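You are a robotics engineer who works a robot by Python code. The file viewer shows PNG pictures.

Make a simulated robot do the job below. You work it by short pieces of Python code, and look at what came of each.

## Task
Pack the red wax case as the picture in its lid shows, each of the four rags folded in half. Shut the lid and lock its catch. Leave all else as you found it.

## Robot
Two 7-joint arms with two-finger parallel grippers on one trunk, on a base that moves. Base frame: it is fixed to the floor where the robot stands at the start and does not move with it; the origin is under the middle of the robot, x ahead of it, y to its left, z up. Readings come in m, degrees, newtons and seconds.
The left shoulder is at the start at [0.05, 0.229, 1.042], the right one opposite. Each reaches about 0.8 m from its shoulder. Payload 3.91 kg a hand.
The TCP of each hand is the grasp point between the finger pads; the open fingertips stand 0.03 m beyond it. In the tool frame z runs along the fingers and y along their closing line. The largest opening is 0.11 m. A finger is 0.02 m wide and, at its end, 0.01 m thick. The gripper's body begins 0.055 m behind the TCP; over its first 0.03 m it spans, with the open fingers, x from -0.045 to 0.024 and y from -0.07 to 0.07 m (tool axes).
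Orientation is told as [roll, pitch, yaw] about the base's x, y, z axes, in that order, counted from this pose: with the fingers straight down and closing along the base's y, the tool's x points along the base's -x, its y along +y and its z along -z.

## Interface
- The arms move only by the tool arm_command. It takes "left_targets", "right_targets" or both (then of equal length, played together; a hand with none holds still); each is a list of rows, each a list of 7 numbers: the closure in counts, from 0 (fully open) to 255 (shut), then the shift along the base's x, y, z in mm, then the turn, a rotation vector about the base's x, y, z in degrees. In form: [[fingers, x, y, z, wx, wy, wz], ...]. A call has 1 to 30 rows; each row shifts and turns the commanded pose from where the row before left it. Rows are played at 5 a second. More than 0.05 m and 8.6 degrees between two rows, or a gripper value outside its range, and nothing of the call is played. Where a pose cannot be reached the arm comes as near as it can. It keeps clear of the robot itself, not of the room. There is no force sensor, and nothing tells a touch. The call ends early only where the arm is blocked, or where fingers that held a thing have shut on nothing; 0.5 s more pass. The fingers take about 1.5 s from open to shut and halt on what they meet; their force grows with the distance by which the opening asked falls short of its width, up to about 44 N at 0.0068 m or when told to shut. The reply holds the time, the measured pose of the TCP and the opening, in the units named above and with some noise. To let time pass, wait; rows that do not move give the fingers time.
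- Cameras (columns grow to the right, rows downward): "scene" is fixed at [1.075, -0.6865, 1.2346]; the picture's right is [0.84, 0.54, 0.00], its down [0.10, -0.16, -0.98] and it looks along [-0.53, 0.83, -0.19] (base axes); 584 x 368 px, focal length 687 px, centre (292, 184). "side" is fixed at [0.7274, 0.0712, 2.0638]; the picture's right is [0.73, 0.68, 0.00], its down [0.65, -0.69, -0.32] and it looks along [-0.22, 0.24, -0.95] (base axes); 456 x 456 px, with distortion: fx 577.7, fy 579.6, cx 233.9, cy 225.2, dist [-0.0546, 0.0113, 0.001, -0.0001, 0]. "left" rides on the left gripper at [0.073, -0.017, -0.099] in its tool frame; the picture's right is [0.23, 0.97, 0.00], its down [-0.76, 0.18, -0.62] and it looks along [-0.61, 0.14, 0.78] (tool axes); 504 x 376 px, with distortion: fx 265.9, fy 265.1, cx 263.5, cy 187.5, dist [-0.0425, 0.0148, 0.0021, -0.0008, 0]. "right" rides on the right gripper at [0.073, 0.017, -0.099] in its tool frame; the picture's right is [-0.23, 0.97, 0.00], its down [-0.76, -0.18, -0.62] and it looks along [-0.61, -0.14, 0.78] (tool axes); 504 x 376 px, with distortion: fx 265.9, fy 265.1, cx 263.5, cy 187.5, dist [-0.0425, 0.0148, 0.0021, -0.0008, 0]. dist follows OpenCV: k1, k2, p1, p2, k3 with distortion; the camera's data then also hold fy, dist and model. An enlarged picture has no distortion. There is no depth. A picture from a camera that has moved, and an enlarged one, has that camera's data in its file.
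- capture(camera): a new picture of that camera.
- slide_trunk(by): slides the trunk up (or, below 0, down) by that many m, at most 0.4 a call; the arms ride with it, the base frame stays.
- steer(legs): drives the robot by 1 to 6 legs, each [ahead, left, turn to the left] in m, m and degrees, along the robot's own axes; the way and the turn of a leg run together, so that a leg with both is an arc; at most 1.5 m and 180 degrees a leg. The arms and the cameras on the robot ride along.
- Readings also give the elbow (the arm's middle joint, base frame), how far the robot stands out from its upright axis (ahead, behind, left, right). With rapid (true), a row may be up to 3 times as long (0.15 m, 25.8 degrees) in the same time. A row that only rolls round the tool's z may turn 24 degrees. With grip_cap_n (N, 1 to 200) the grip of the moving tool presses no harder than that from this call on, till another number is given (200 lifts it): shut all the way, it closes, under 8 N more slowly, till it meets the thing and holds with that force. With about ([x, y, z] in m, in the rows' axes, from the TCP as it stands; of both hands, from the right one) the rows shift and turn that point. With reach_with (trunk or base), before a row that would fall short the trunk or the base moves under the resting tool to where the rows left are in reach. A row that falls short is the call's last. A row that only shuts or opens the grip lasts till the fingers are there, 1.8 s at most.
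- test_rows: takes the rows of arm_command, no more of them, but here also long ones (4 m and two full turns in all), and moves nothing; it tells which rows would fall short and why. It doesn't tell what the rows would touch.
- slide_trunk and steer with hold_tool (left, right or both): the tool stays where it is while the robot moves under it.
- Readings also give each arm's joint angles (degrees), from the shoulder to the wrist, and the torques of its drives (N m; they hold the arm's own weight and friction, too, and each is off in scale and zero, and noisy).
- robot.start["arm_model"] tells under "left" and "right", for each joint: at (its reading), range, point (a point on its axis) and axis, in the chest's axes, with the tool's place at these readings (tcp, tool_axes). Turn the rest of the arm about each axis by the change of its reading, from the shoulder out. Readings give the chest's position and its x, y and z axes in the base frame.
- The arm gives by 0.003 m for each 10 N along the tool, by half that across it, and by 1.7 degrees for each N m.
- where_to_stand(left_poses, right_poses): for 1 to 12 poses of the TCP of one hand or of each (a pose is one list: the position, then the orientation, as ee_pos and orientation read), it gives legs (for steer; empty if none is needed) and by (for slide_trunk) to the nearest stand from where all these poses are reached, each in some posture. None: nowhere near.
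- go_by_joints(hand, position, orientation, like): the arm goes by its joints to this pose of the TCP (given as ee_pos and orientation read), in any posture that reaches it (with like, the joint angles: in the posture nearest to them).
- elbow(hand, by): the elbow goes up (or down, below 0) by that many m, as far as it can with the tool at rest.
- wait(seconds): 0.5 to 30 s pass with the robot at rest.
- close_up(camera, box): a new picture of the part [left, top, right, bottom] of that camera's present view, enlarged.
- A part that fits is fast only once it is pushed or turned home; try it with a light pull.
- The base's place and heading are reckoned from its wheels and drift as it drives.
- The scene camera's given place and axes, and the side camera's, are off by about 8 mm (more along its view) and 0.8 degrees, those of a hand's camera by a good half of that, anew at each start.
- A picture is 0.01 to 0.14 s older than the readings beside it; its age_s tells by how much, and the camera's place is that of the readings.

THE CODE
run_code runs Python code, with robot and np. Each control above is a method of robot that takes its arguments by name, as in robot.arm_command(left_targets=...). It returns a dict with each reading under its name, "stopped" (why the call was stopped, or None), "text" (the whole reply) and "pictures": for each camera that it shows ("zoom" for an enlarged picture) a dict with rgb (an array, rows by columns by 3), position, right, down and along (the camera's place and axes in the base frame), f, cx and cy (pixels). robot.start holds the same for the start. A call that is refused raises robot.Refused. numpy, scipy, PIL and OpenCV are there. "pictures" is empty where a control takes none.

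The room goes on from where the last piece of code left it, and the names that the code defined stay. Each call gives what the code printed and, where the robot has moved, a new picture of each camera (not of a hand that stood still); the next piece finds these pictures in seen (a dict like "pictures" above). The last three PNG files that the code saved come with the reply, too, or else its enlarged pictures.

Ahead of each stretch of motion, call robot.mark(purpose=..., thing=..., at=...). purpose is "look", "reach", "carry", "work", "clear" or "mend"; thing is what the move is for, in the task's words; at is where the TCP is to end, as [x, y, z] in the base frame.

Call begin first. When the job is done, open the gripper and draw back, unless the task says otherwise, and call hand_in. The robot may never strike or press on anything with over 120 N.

Request:
begin()

```text
The code runs in /workdir/runs/start0.
time_s: 0.0
left_ee_pos: [0.2818, 0.353, 1.1175]
left_orientation: [0.2, -0.5, 0.3]
left_gripper_width: 0.11
left_joint angles: [14.7, 124.3, 18.0, 112.5, 134.9, -103.7, 29.6]
left_joint torques: [3.57, 7.58, 3.82, -3.54, 0.05, -0.08, 0.0]
left_elbow: [0.023, 0.481, 1.2209]
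right_ee_pos: [0.4189, 0.0126, 1.1007]
right_orientation: [0.1, 0.1, 0.0]
right_gripper_width: 0.11
right_joint angles: [130.1, 8.2, -99.0, 75.7, -50.8, 97.4, -113.1]
right_joint torques: [11.68, 4.28, 3.27, -3.57, 0.14, -0.14, 0.06]
right_elbow: [0.2891, -0.2539, 1.2389]
trunk travel left (down, up): [-0.262, 0.241]
robot x, y, heading: [0.0013, -0.0017, -0.0]
stands out: [0.46, 0.3, 0.55, 0.32]
chest position: [0.0001, 0.0002, 1.0421]
chest axes: [[1.0, 0.0, 0.0], [0.0, 1.0, 0.0], [0.0, 0.0, 1.0]]
at 0 s; pictures: scene, right, left, side
```

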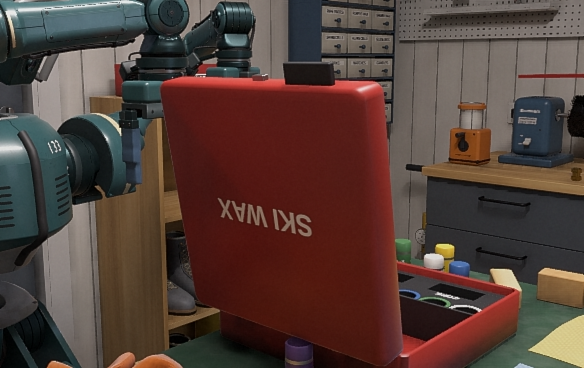

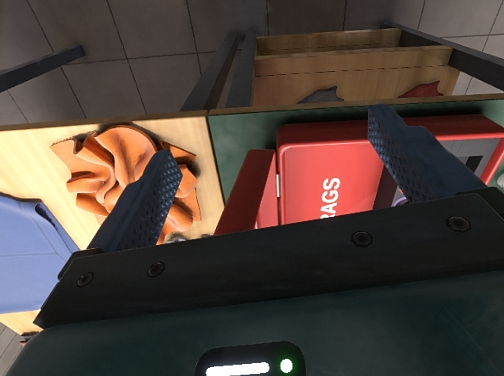

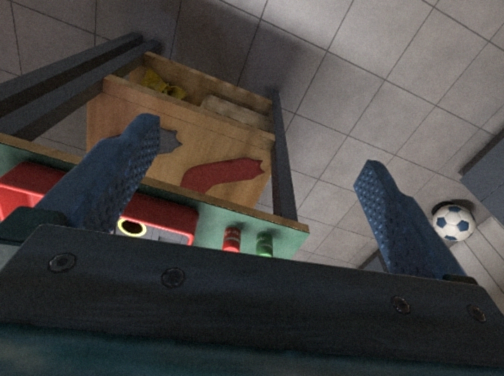

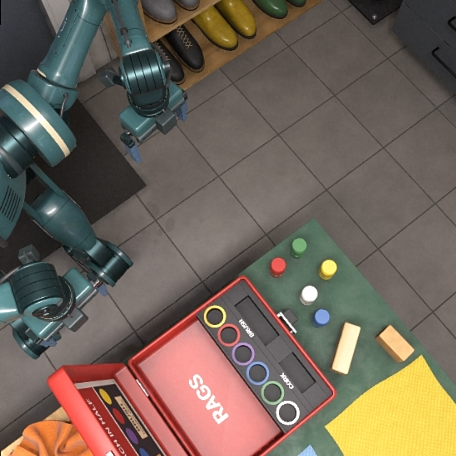

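```python
import numpy as np, cv2, os
from PIL import Image
print(robot.start.keys())
print(robot.start['arm_model'])
for k,p in robot.start['pictures'].items():
    print(k,{a:(b if a!='rgb' else b.shape) for a,b in p.items()})
def save(p,name,scale=1):
    im=Image.fromarray(p['rgb'] if isinstance(p,dict) else p)
    if scale!=1: im=im.resize((int(im.width*scale),int(im.height*scale)),Image.LANCZOS)
    im.save(name)
r=robot.close_up(camera='side',box=[20,330,180,456]); save(r['pictures']['zoom'],'a.png'); print(r['text'])
r=robot.close_up(camera='side',box=[180,210,456,456]); save(r['pictures']['zoom'],'b.png')
r=robot.close_up(camera='scene',box=[330,200,584,368]); save(r['pictures']['zoom'],'c.png')
```

```text
dict_keys(['stopped', 'text', 'time_s', 'left_ee_pos', 'left_orientation', 'left_gripper_width', 'left_joint angles', 'left_joint torques', 'left_elbow', 'right_ee_pos', 'right_orientation', 'right_gripper_width', 'right_joint angles', 'right_joint torques', 'right_elbow', 'trunk travel left (down, up)', 'robot x, y, heading', 'stands out', 'chest position', 'chest axes', 'pictures', 'arm_model'])
{'left': {'at': [14.7, 124.33, 18.01, 112.47, 134.92, -103.68, 29.58], 'range': [[-66.0, 170.0], [-23.0, 147.0], [-147.0, 147.0], [2.0, 144.0], [-164.0, 164.0], [-115.0, 115.0], [-172.0, 172.0]], 'point': [[0.05, 0.1646, 0.0], [0.05, 0.229, 0.0], [0.0367, 0.3058, 0.0507], [0.0228, 0.4815, 0.1789], [0.1078, 0.4497, 0.216], [0.2801, 0.3524, 0.2655], [0.2806, 0.3526, 0.2105]], 'axis': [[0.0, -1.0, 0.0], [0.9673, 0.0, 0.2537], [0.1431, -0.8258, -0.5455], [0.4982, 0.5364, -0.6812], [-0.8449, 0.4767, -0.2426], [-0.4896, -0.8719, -0.008], [-0.0094, -0.0039, 0.9999]], 'slides': [False, False, False, False, False, False, False], 'tcp': [0.2819, 0.3532, 0.0755], 'tool_axes':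 [[-0.9999, -0.0045, -0.0095], [-0.0045, 1.0, 0.0038], [0.0094, 0.0039, -0.9999]]}, 'right': {'at': [130.11, 8.25, -98.98, 75.71, -50.8, 97.4, -113.1], 'range': [[-66.0, 170.0], [-23.0, 147.0], [-147.0, 147.0], [2.0, 144.0], [-164.0, 164.0], [-115.0, 115.0], [-172.0, 172.0]], 'point': [[0.05, -0.1646, 0.0], [0.05, -0.229, 0.0], [0.1204, -0.2423, 0.0593], [0.2888, -0.2539, 0.1971], [0.3398, -0.174, 0.2221], [0.4192, 0.012, 0.2487], [0.4192, 0.0121, 0.1937]], 'axis': [[0.0, -1.0, 0.0], [0.6443, 0.0, -0.7648], [0.7568, -0.1435, 0.6377], [-0.6193, 0.1545, 0.7698], [0.3893, 0.9118, 0.1302], [-0.9198, 0.3924, 0.0023], [-0.0016, 0.0021, -1.0]], 'slides': [False, False, False, False, False, False, False], 'tcp': [0.4189, 0.0124, 0.0587], 'tool_axes': [[-1.0, 0.0, 0.0016], [0.0, 1.0, 0.0021], [-0.0016, 0.0021, -1.0]]}}
scene {'position': array([ 1.075 , -0.6865,  1.2346]), 'right': array([0.843 , 0.5379, 0.    ]), 'down': array([ 0.1041, -0.1631, -0.9811]), 'along': array([-0.5277,  0.8271, -0.1935]), 'f': 686.7, 'cx': 292.0, 'cy': 184.0, 'age_s': 0.047, 'rgb': (368, 584, 3)}
right {'position': array([0.3447, 0.0294, 1.1989]), 'right': array([0.2275, 0.9737, 0.0024]), 'down': array([ 0.7617, -0.1795,  0.6226]), 'along': array([ 0.6066, -0.1398, -0.7826]), 'f': 265.9, 'cx': 263.5, 'cy': 187.5, 'fy': 265.1, 'dist': array([-0.0425,  0.0148,  0.0021, -0.0008,  0.    ]), 'model': 'radial', 'age_s': 0.049, 'rgb': (376, 504, 3)}
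left {'position': array([0.2077, 0.3361, 1.2156]), 'right': array([-0.2313,  0.9729,  0.0016]), 'down': array([0.7542, 0.1783, 0.6321]), 'along': array([ 0.6146,  0.1474, -0.7749]), 'f': 265.9, 'cx': 263.5, 'cy': 187.5, 'fy': 265.1, 'dist': array([-0.0425,  0.0148,  0.0021, -0.0008,  0.    ]), 'model': 'radial', 'age_s': 0.028, 'rgb': (376, 504, 3)}
side {'position': array([0.7274, 0.0712, 2.0638]), 'right': array([0.729 , 0.6845, 0.    ]), 'down': array([ 0.6478, -0.6898, -0.3232]), 'along': array([-0.2213,  0.2356, -0.9463]), 'f': 577.7, 'cx': 233.9, 'cy': 225.2, 'fy': 579.6, 'dist': array([-0.0546,  0.0113,  0.001 , -0.0001,  0.    ]), 'model': 'radial', 'age_s': 0.029, 'rgb': (456, 456, 3)}
2.80 times; it has an f, cx and cy of its own
at 0 s; pictures: a.png, b.png, c.png
```

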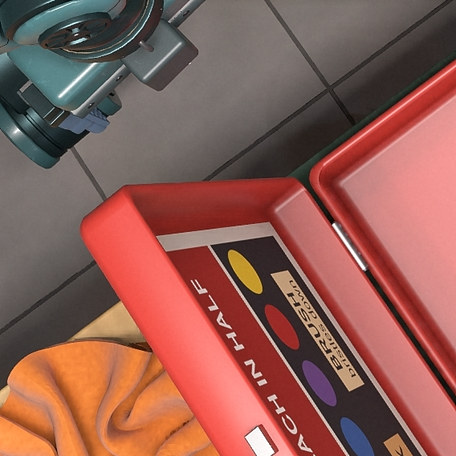

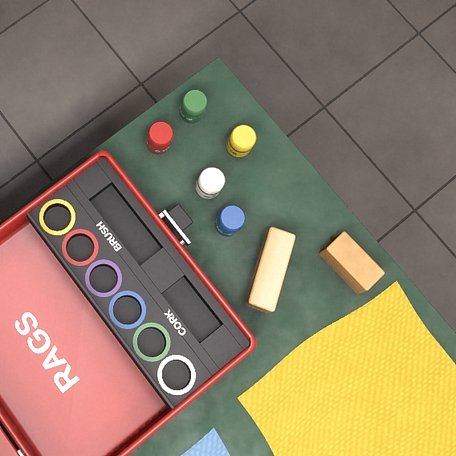

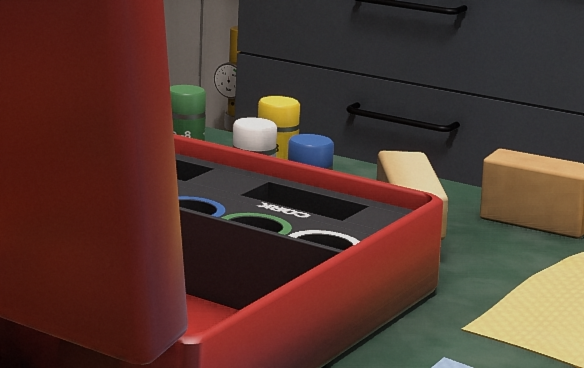

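```python
S0=robot.start['pictures']
save(S0['side'],'a.png',2.5)
save(S0['scene'],'b.png',2)
save(S0['right'],'c.png',2.2)
```

```text
at 0 s; pictures: a.png, b.png, c.png
```

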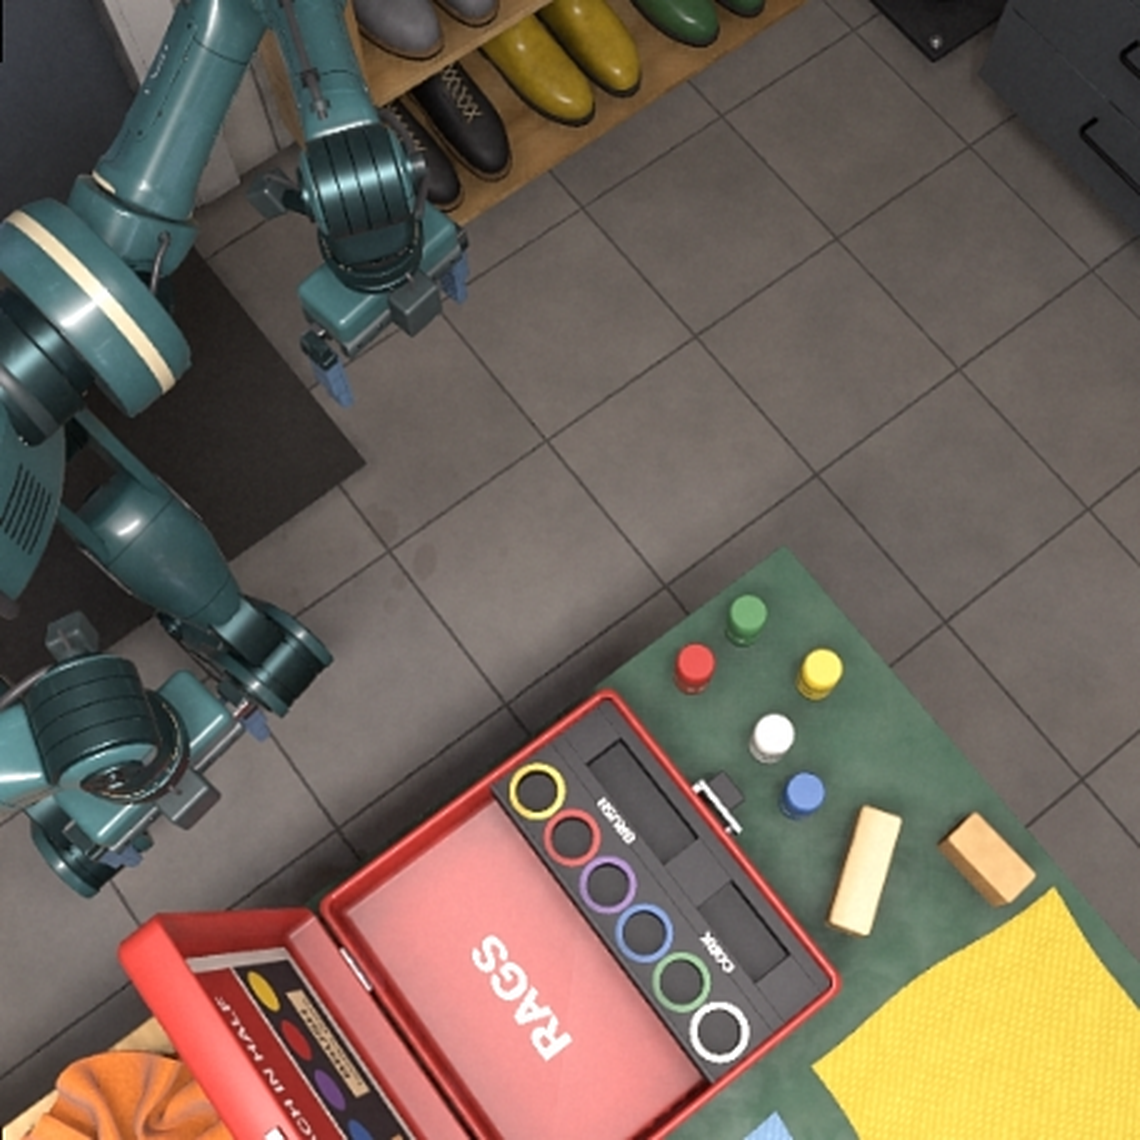

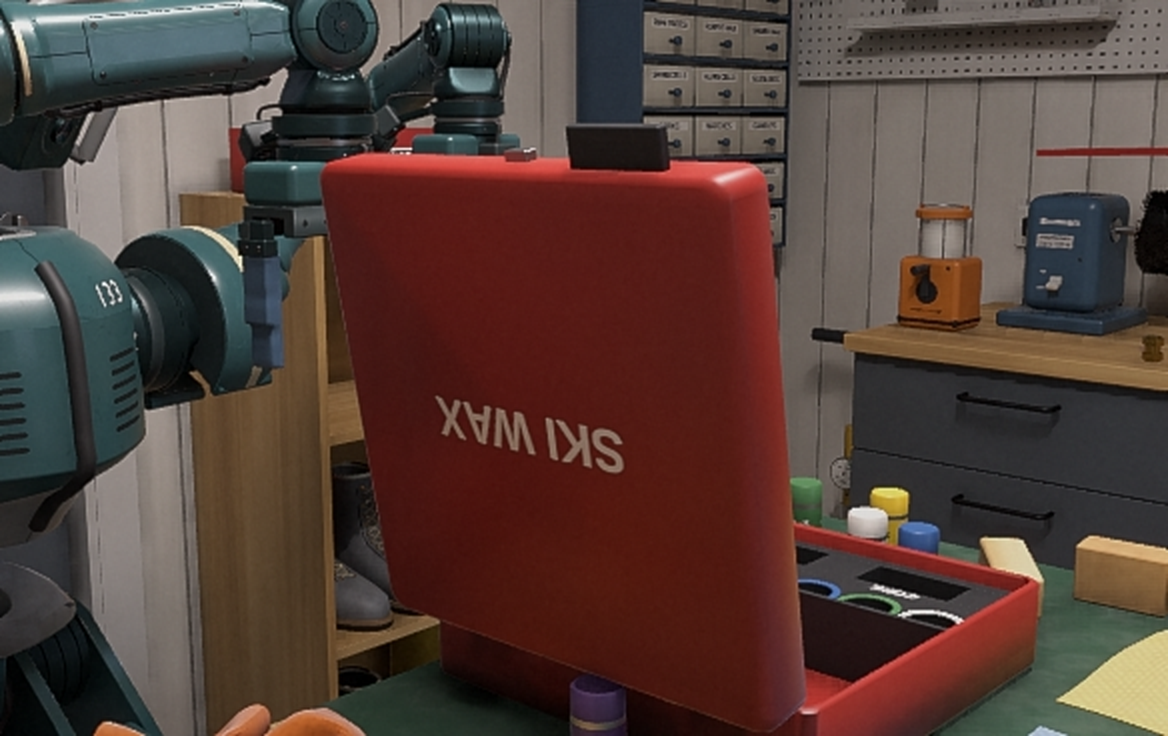

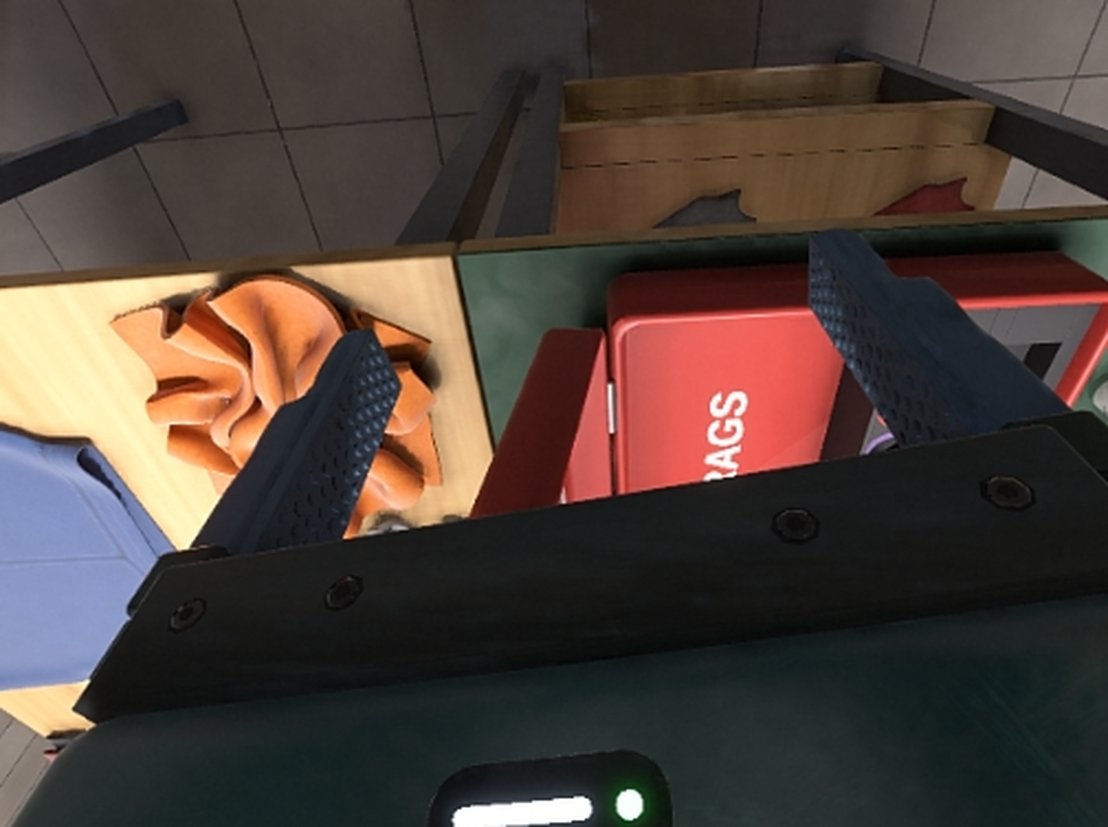

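```python
def Kof(p): return np.array([[p['f'],0,p['cx']],[0,p.get('fy',p['f']),p['cy']],[0,0,1.]])
def Rof(p):
    R=np.array([p['right'],p['down'],p['along']],float)
    U,_,Vt=np.linalg.svd(R); return U@Vt
def ray(p,u,v):
    d=np.array(p.get('dist',np.zeros(5)),float)
    x=cv2.undistortPoints(np.array([[[u,v]]],float),Kof(p),d)[0,0]
    w=Rof(p).T@np.array([x[0],x[1],1.]); return np.array(p['position'],float),w/np.linalg.norm(w)
def onz(p,u,v,z):
    o,w=ray(p,u,v); return o+w*(z-o[2])/w[2]
def proj(p,X):
    X=np.atleast_2d(np.array(X,float)); R=Rof(p)
    Xc=(X-np.array(p['position']))@R.T
    d=np.array(p.get('dist',np.zeros(5)),float)
    return cv2.projectPoints(Xc.reshape(-1,1,3),np.zeros(3),np.zeros(3),Kof(p),d)[0].reshape(-1,2)
def tri(*obs):
    A=np.zeros((3,3));b=np.zeros(3);rs=[]
    for p,u,v in obs:
        o,w=ray(p,u,v);M=np.eye(3)-np.outer(w,w);A+=M;b+=M@o;rs.append((o,M))
    X=np.linalg.solve(A,b); return X,[round(float(np.linalg.norm(M@(X-o))),4) for o,M in rs]
np.set_printoptions(precision=4,suppress=True)
sd,sc,rc,lc=S0['side'],S0['scene'],S0['right'],S0['left']
pairs={'green':((748/2.5,612/2.5),(806/2,481/2)),'yellow':((822/2.5,667/2.5),(890/2,491/2)),'white':((773/2.5,733/2.5),(867/2,511/2)),'blue':((805/2.5,790/2.5),(918/2,526/2)),
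'casecorner':((838/2.5,985/2.5),(1038/2,582/2)),'yellowragcorner':((813/2.5,1067/2.5),(1059/2,701/2)),'lidcorner':((125/2.5,950/2.5),(330/2,165/2)),'bluerag':((778/2.5,1112/2.5),(1040/2,727/2))}
for k,(a,b) in pairs.items(): print(k,tri((sd,*a),(sc,*b)))
print('case back corner',tri((sd,325/2.5,905/2.5),(rc,612/2.2,320/2.2)))
print('tablecorner',tri((sd,785/2.5,547/2.5),(lc,309,232)))
```

```text
green (array([0.5921, 0.4284, 0.8941]), [0.0082, 0.0082])
yellow (array([0.669 , 0.4342, 0.8951]), [0.0082, 0.0082])
white (array([0.6754, 0.3635, 0.8963]), [0.0079, 0.0079])
blue (array([0.7253, 0.3455, 0.8965]), [0.0079, 0.0079])
casecorner (array([0.8442, 0.246 , 0.9028]), [0.009, 0.009])
yellowragcorner (array([0.8759, 0.1923, 0.843 ]), [0.0086, 0.0086])
lidcorner (array([ 0.4948, -0.0686,  1.1958]), [0.0043, 0.0043])
bluerag (array([0.8765, 0.147 , 0.8432]), [0.0075, 0.0075])
case back corner (array([0.5038, 0.0123, 0.9173]), [0.0012, 0.0012])
tablecorner (array([0.5656, 0.5052, 0.8732]), [0.0065, 0.0065])
at 0 s; pictures: none, as the robot has not moved
```

```python
def ortho(p,z,xr,yr,res=0.001,grid=0.1,name=None):
    # image: up = +x, left = +y
    xs=np.arange(xr[1],xr[0],-res); ys=np.arange(yr[1],yr[0],-res)
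    Xg,Yg=np.meshgrid(xs,ys,indexing='ij')
    P=np.stack([Xg,Yg,np.full_like(Xg,z)],-1).reshape(-1,3)
    Xc=(P-np.array(p['position']))@Rof(p).T
    zc=np.maximum(Xc[:,2],1e-3); x=Xc[:,0]/zc;y=Xc[:,1]/zc
    d=np.array(p.get('dist',np.zeros(5)),float); r2=x*x+y*y
    k=1+d[0]*r2+d[1]*r2**2+d[4]*r2**3
    xd=x*k+2*d[2]*x*y+d[3]*(r2+2*x*x); yd=y*k+d[2]*(r2+2*y*y)+2*d[3]*x*y
    u=p['f']*xd+p['cx']; v=p.get('fy',p['f'])*yd+p['cy']
    bad=(Xc[:,2]<0.01)|(r2>3); u[bad]=-10
    im=cv2.remap(np.ascontiguousarray(p['rgb']),u.reshape(Xg.shape).astype(np.float32),v.reshape(Xg.shape).astype(np.float32),cv2.INTER_CUBIC)
    if grid:
        ov=im.copy()
        for gx in np.arange(np.ceil(xr[0]/grid)*grid,xr[1],grid):
            r=int(round((xr[1]-gx)/res)); cv2.line(ov,(0,r),(im.shape[1],r),(0,255,255),1); cv2.putText(im,'%.2f'%gx,(2,r-2),0,0.4,(255,255,255),1); cv2.putText(ov,'%.2f'%gx,(2,r-2),0,0.4,(255,255,255),1)
        for gy in np.arange(np.ceil(yr[0]/grid)*grid,yr[1],grid):
            c=int(round((yr[1]-gy)/res)); cv2.line(ov,(c,0),(c,im.shape[0]),(0,255,255),1); cv2.putText(im,'%.2f'%gy,(c+2,12),0,0.4,(255,255,255),1); cv2.putText(ov,'%.2f'%gy,(c+2,12),0,0.4,(255,255,255),1)
        im=cv2.addWeighted(im,0.65,ov,0.35,0)
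    if name: Image.fromarray(im).save(name)
    return im
ortho(sd,0.85,(0.3,1.3),(-0.4,0.7),name='a.png')
ortho(rc,0.85,(0.3,1.0),(-0.7,0.5),name='b.png')
ortho(lc,0.85,(0.3,1.0),(-0.3,0.8),name='c.png');
```

```text
at 0 s; pictures: a.png, b.png, c.png
```

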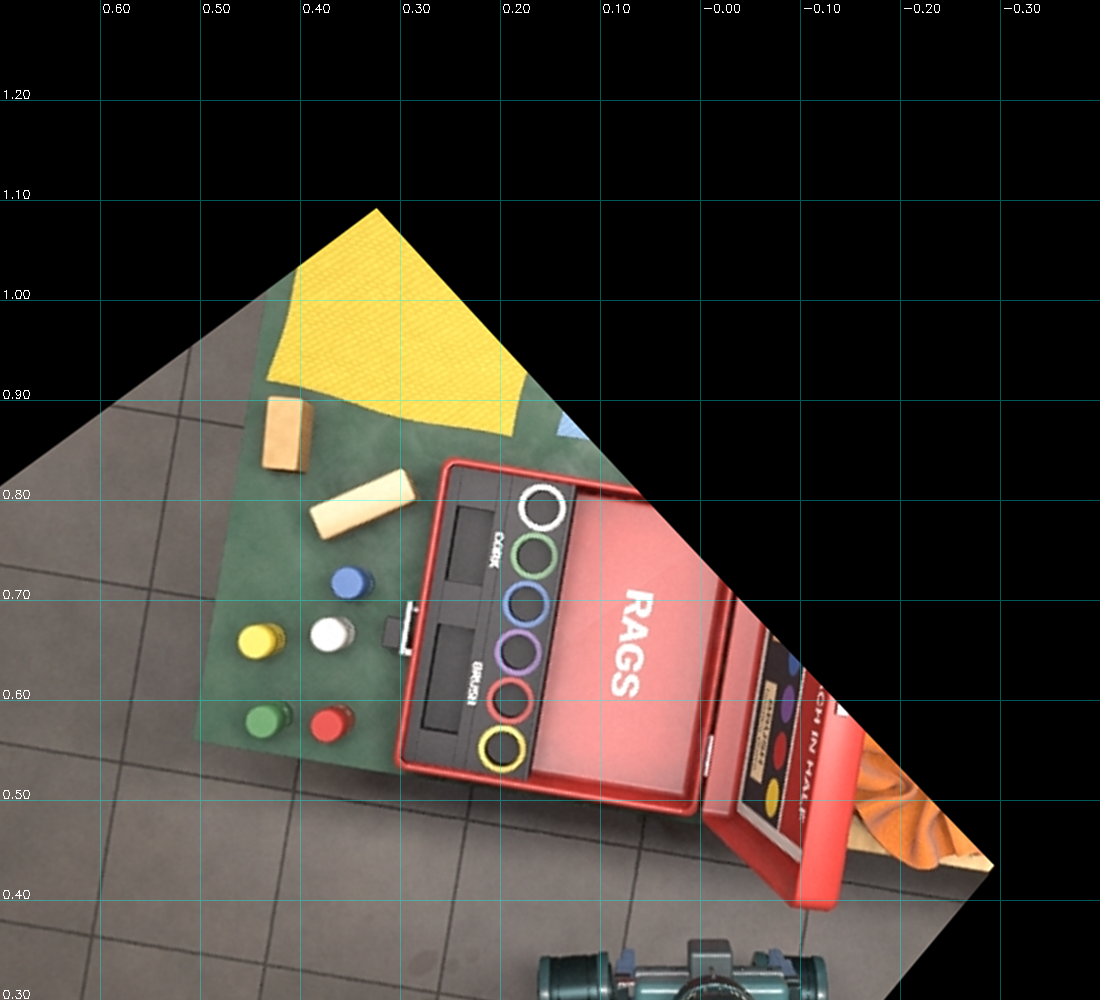

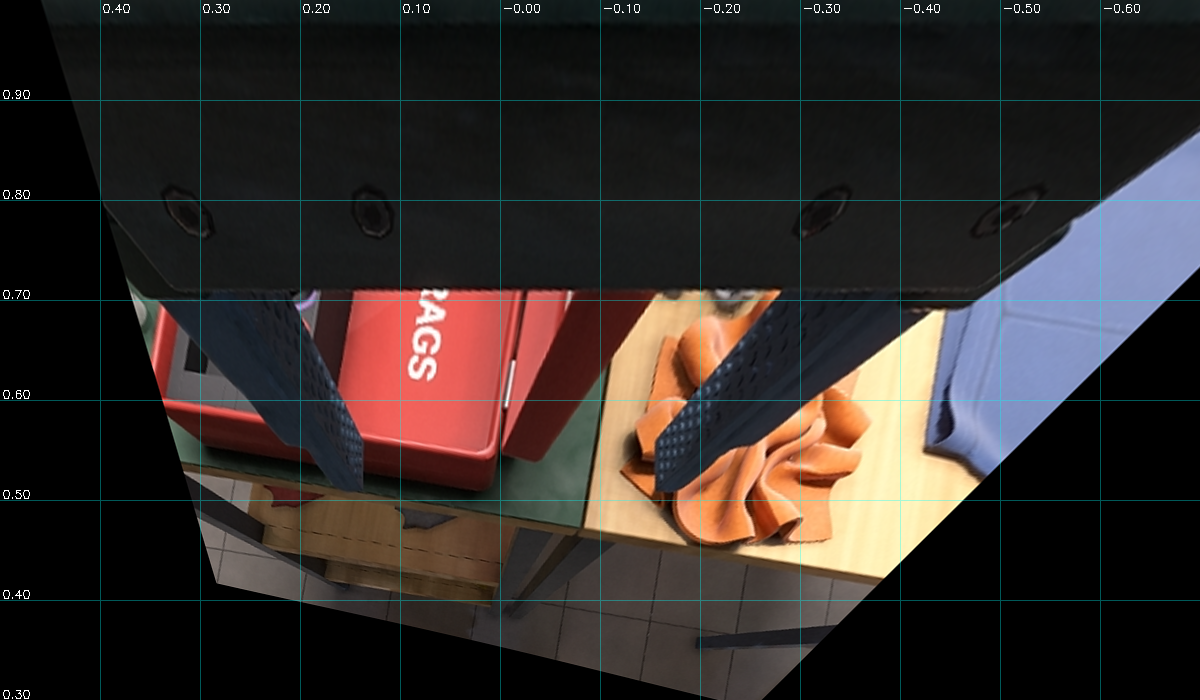

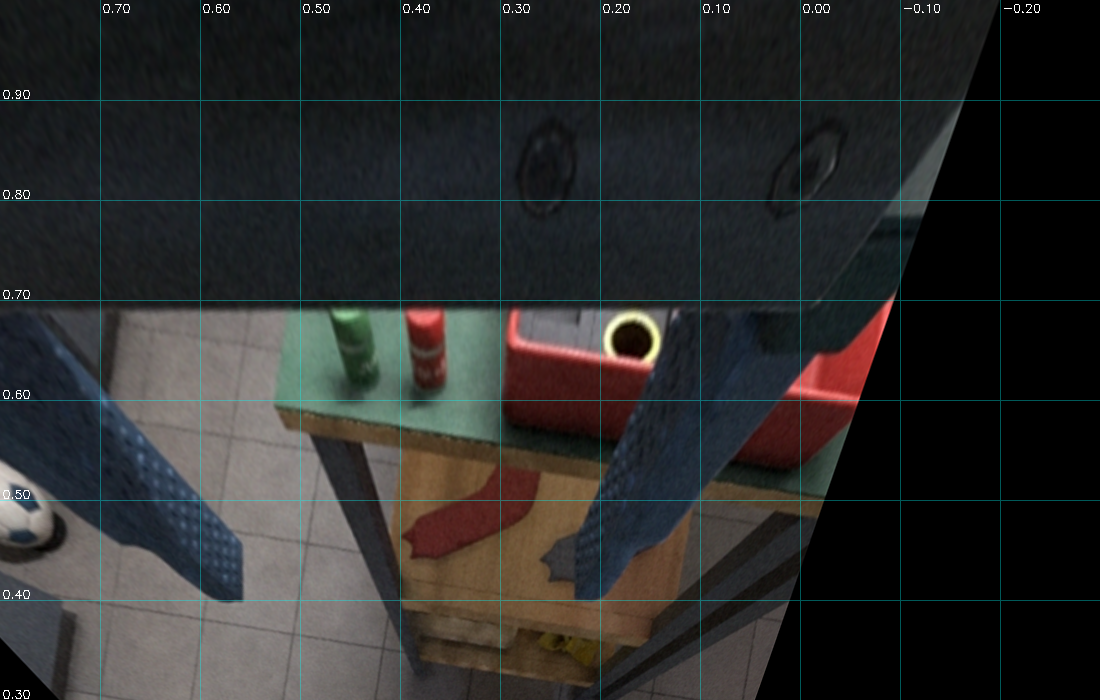

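```python
ortho(sd,0.0,(-0.8,1.6),(-0.4,2.0),res=0.0025,grid=0.2,name='a.png')
ortho(lc,0.0,(-0.3,1.6),(-0.4,2.2),res=0.0025,grid=0.2,name='b.png')
save(lc,'c.png',2.2)
```

```text
at 0 s; pictures: a.png, b.png, c.png
```

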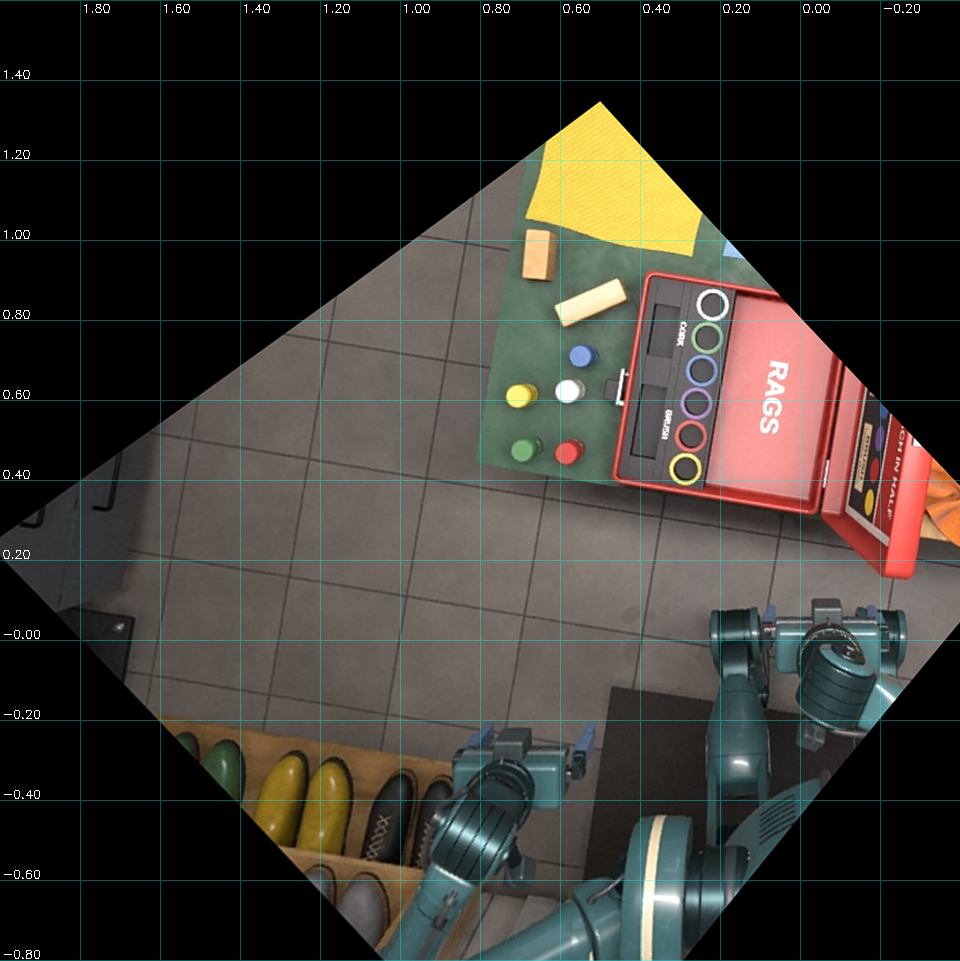

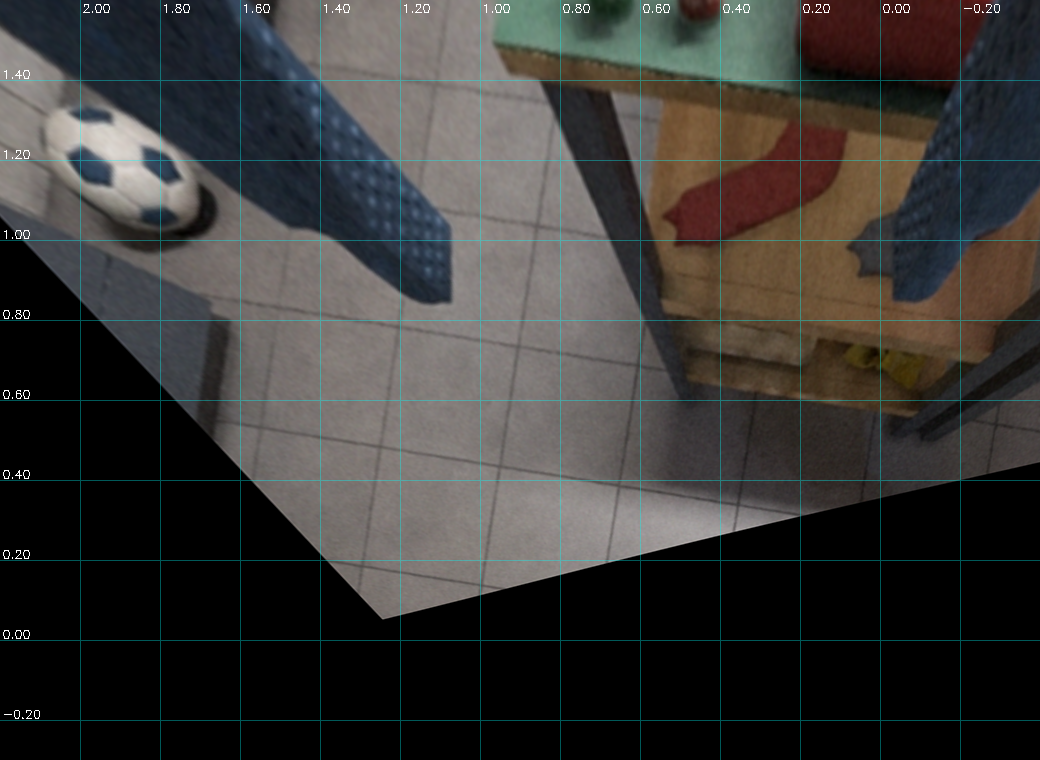

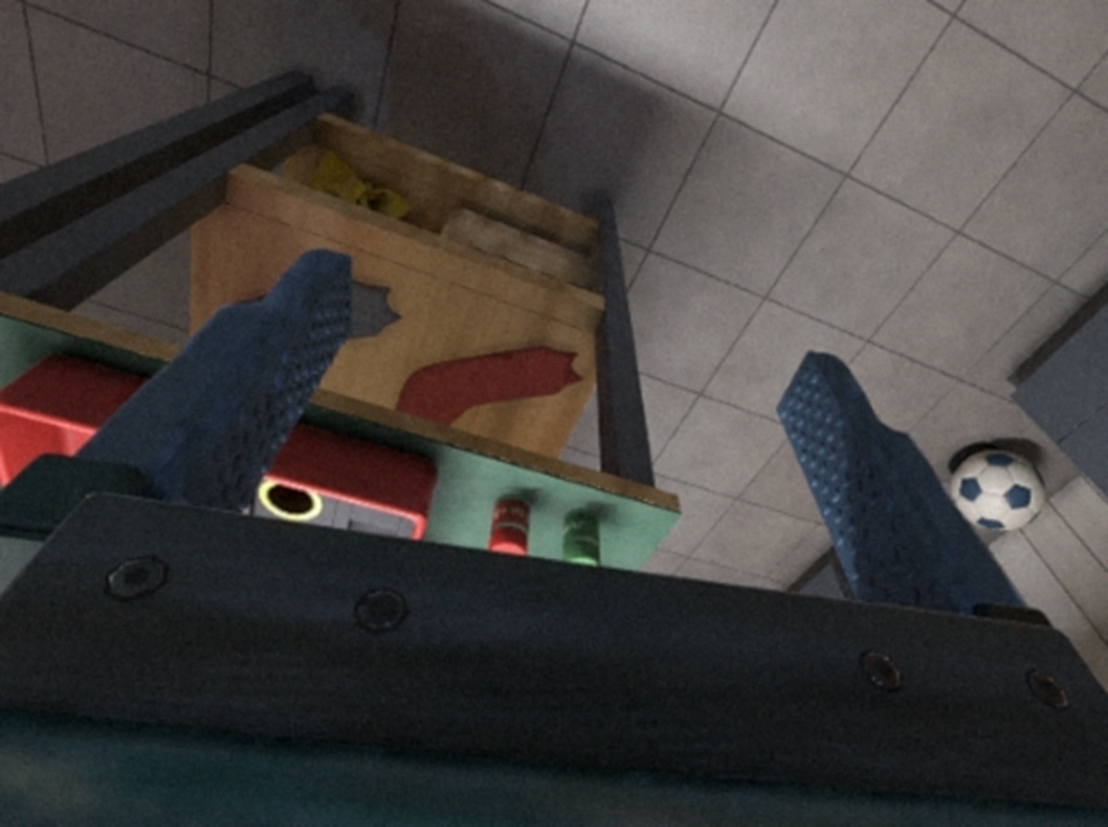

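```python
r=robot.close_up(camera='scene',box=[200,270,420,368]); Z1=r['pictures']['zoom']; save(Z1,'a.png',2); print({a:(b if a!='rgb' else b.shape) for a,b in Z1.items()})
r=robot.close_up(camera='scene',box=[240,45,360,110]); Z2=r['pictures']['zoom']; save(Z2,'b.png',1.5)
r=robot.close_up(camera='side',box=[250,280,330,360]); Z3=r['pictures']['zoom']; save(Z3,'c.png',2)
print(onz(lc,368,256,0),onz(lc,358,268,0),onz(lc,452,203,0))
```

```text
{'position': array([ 1.075 , -0.6865,  1.2346]), 'right': array([0.843 , 0.5379, 0.    ]), 'down': array([ 0.1041, -0.1631, -0.9811]), 'along': array([-0.5277,  0.8271, -0.1935]), 'f': 1822.9, 'cx': 244.2, 'cy': -120.4, 'age_s': 0.047, 'rgb': (368, 584, 3)}
[1.6409 1.4911 0.    ] [1.8019 1.4877 0.    ] [1.0185 1.7573 0.    ]
at 0 s; pictures: a.png, b.png, c.png
```

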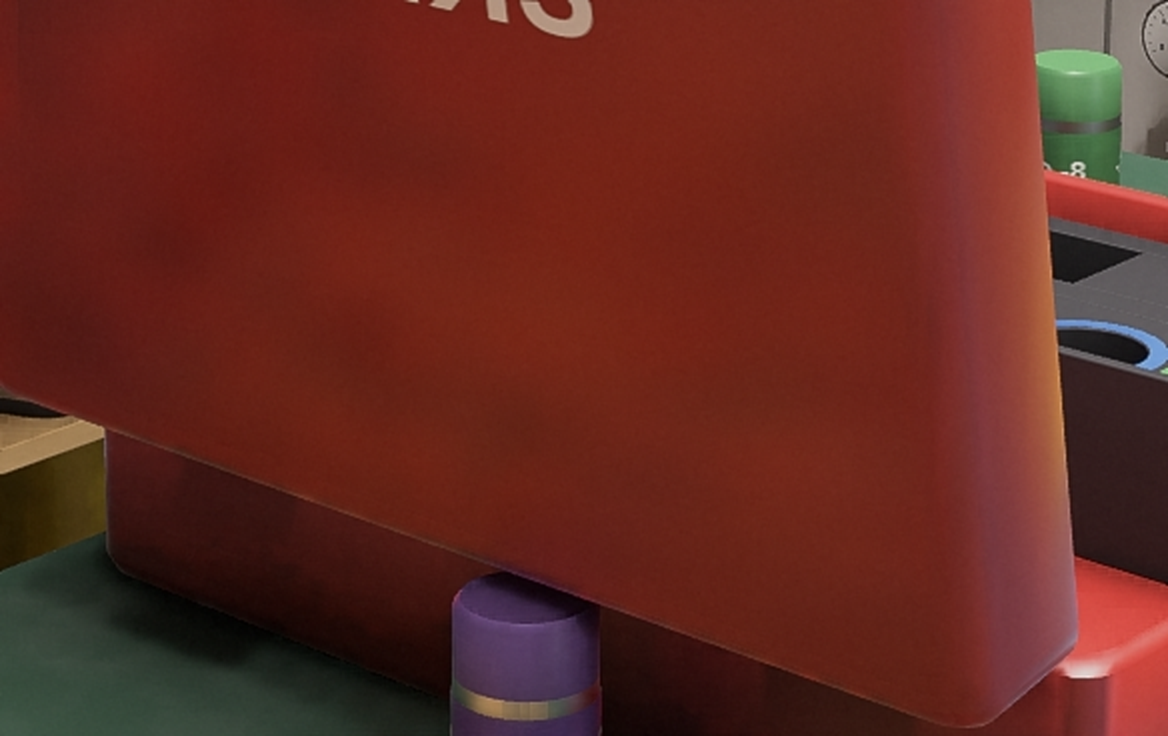

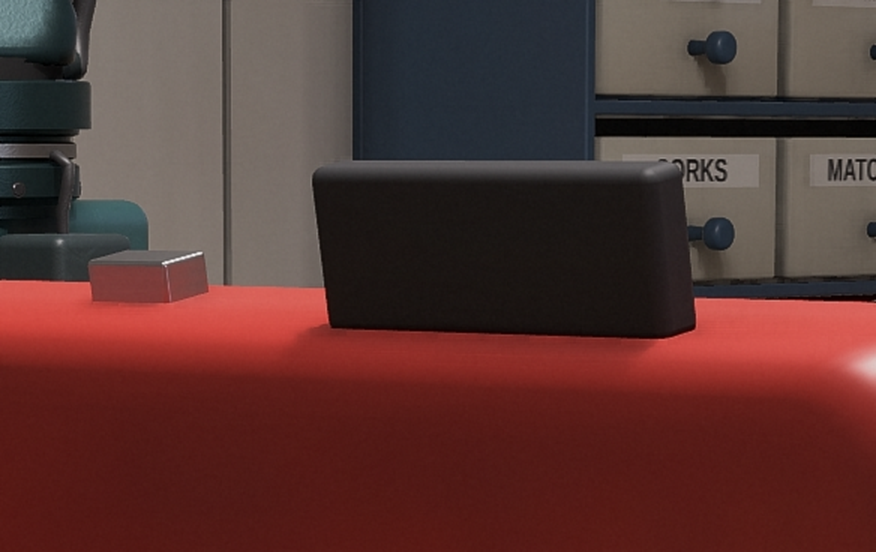

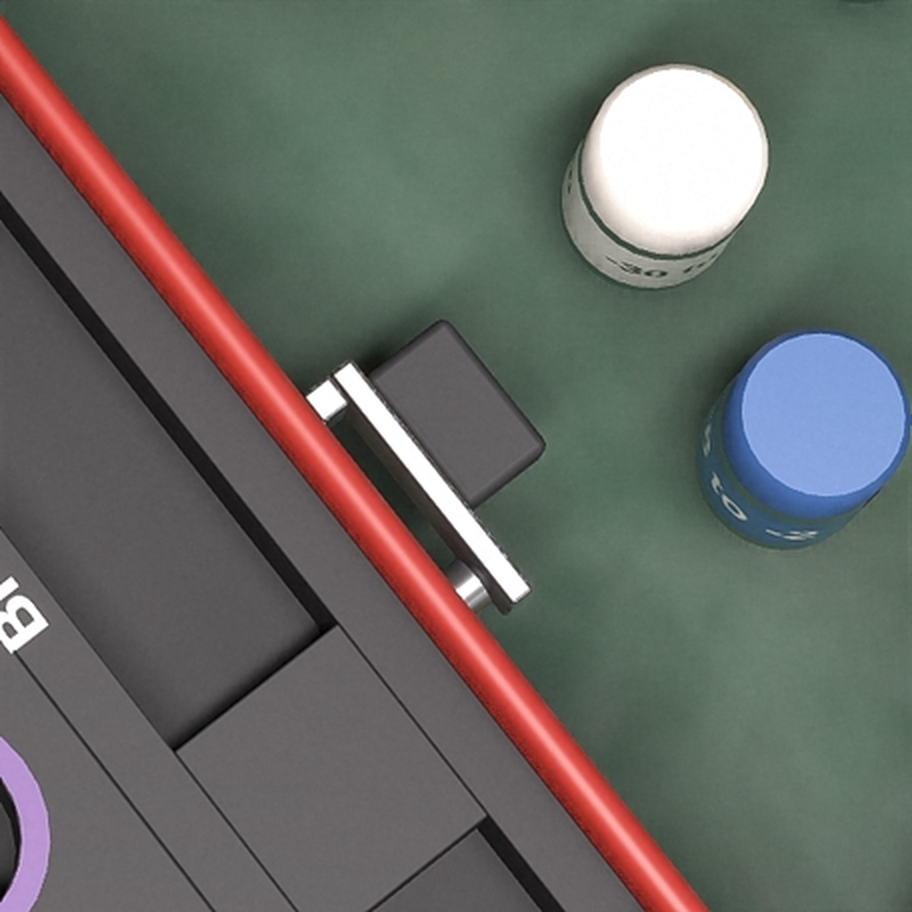

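```python
r=robot.close_up(camera='side',box=[320,305,430,395]); Z4=r['pictures']['zoom']
r=robot.close_up(camera='scene',box=[470,250,584,325]); Z5=r['pictures']['zoom']
im=np.zeros((456,456+584,3),np.uint8); im[:,:456]=Z4['rgb']; im[:368,456:]=Z5['rgb']; save(im,'a.png',1.3)
r=robot.close_up(camera='side',box=[65,370,175,456]); Z6=r['pictures']['zoom']; save(Z6,'b.png',2)
r=robot.close_up(camera='side',box=[0,150,200,380]); Z7=r['pictures']['zoom']; save(Z7,'c.png',2)
```

```text
at 0 s; pictures: a.png, b.png, c.png
```

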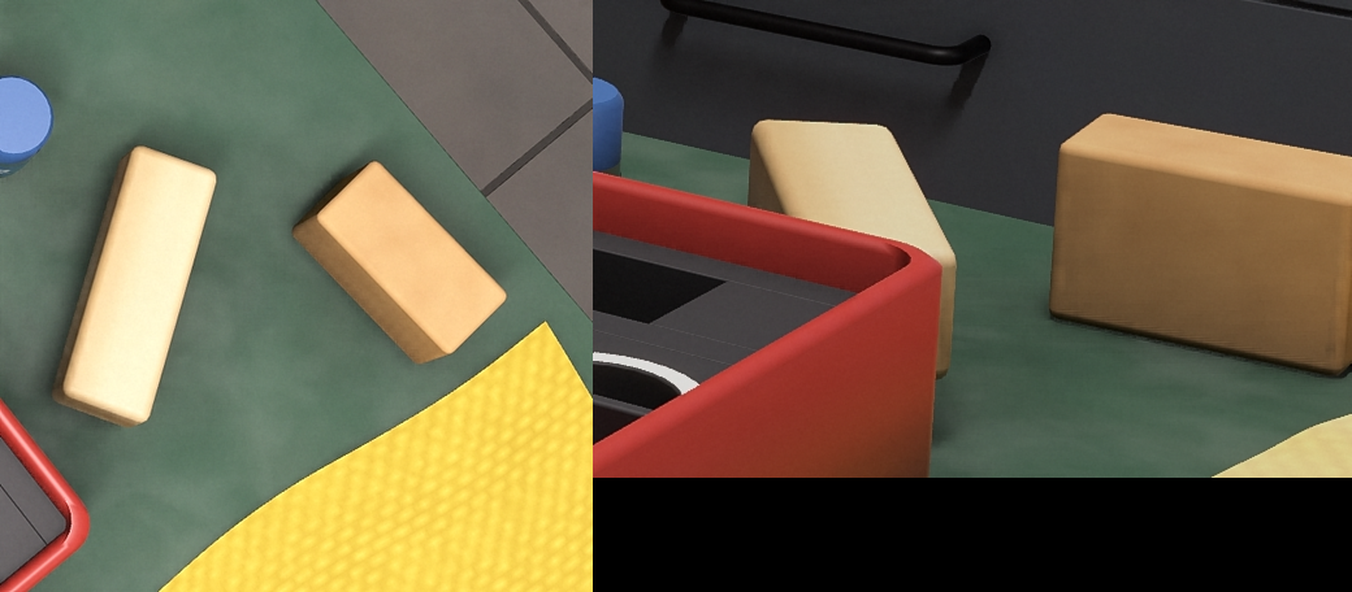

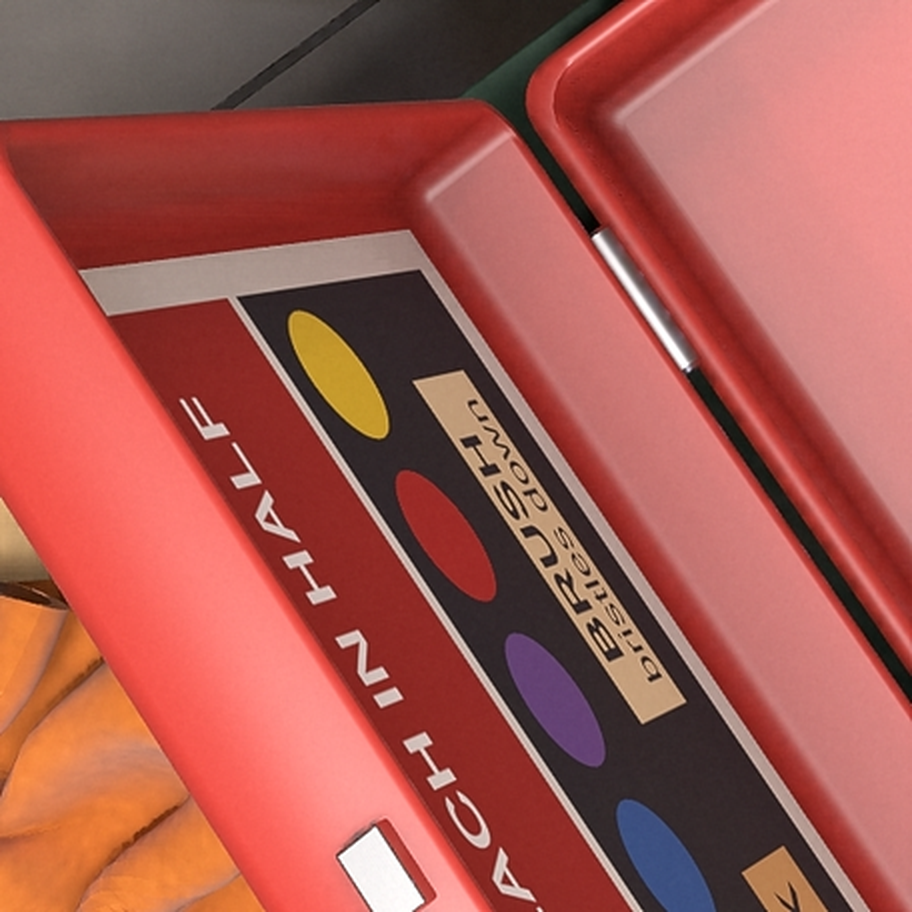

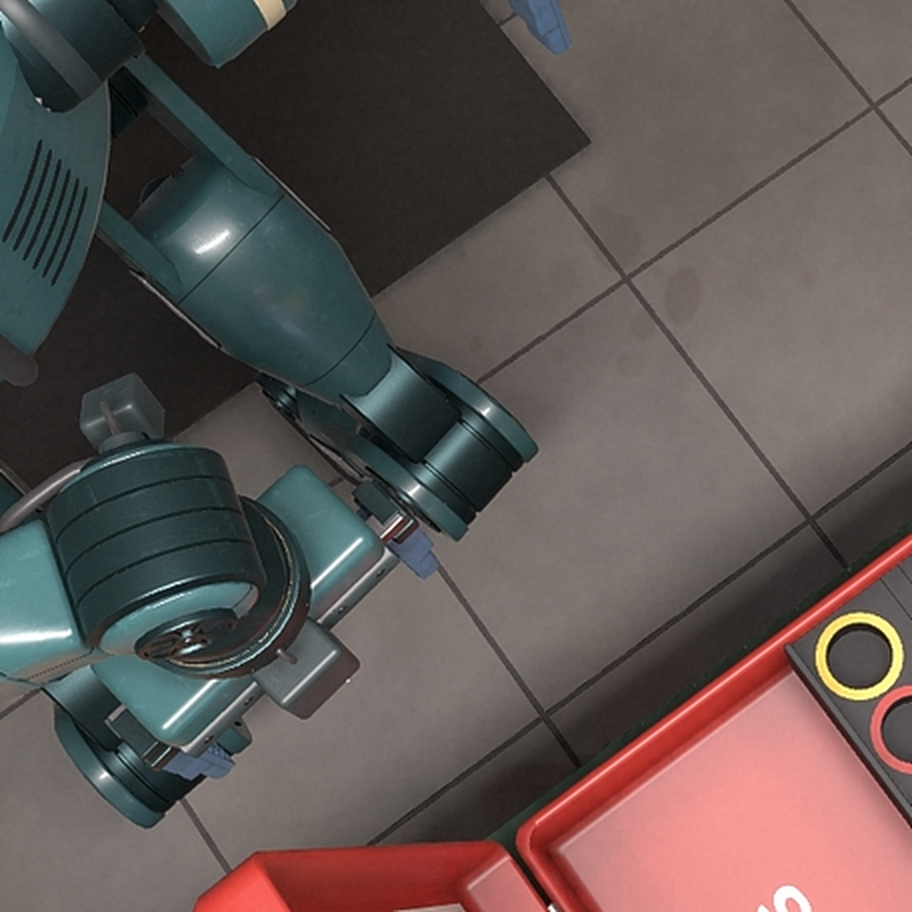

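```python
r=robot.close_up(camera='right',box=[130,170,270,260]); Z=r['pictures']['zoom']; save(Z,'a.png',2)
r=robot.close_up(camera='scene',box=[20,280,220,368]); Z=r['pictures']['zoom']; save(Z,'b.png',1.8)
r=robot.close_up(camera='left',box=[100,170,320,270]); Z=r['pictures']['zoom']; save(Z,'c.png',2)
```

```text
at 0 s; pictures: a.png, b.png, c.png
```

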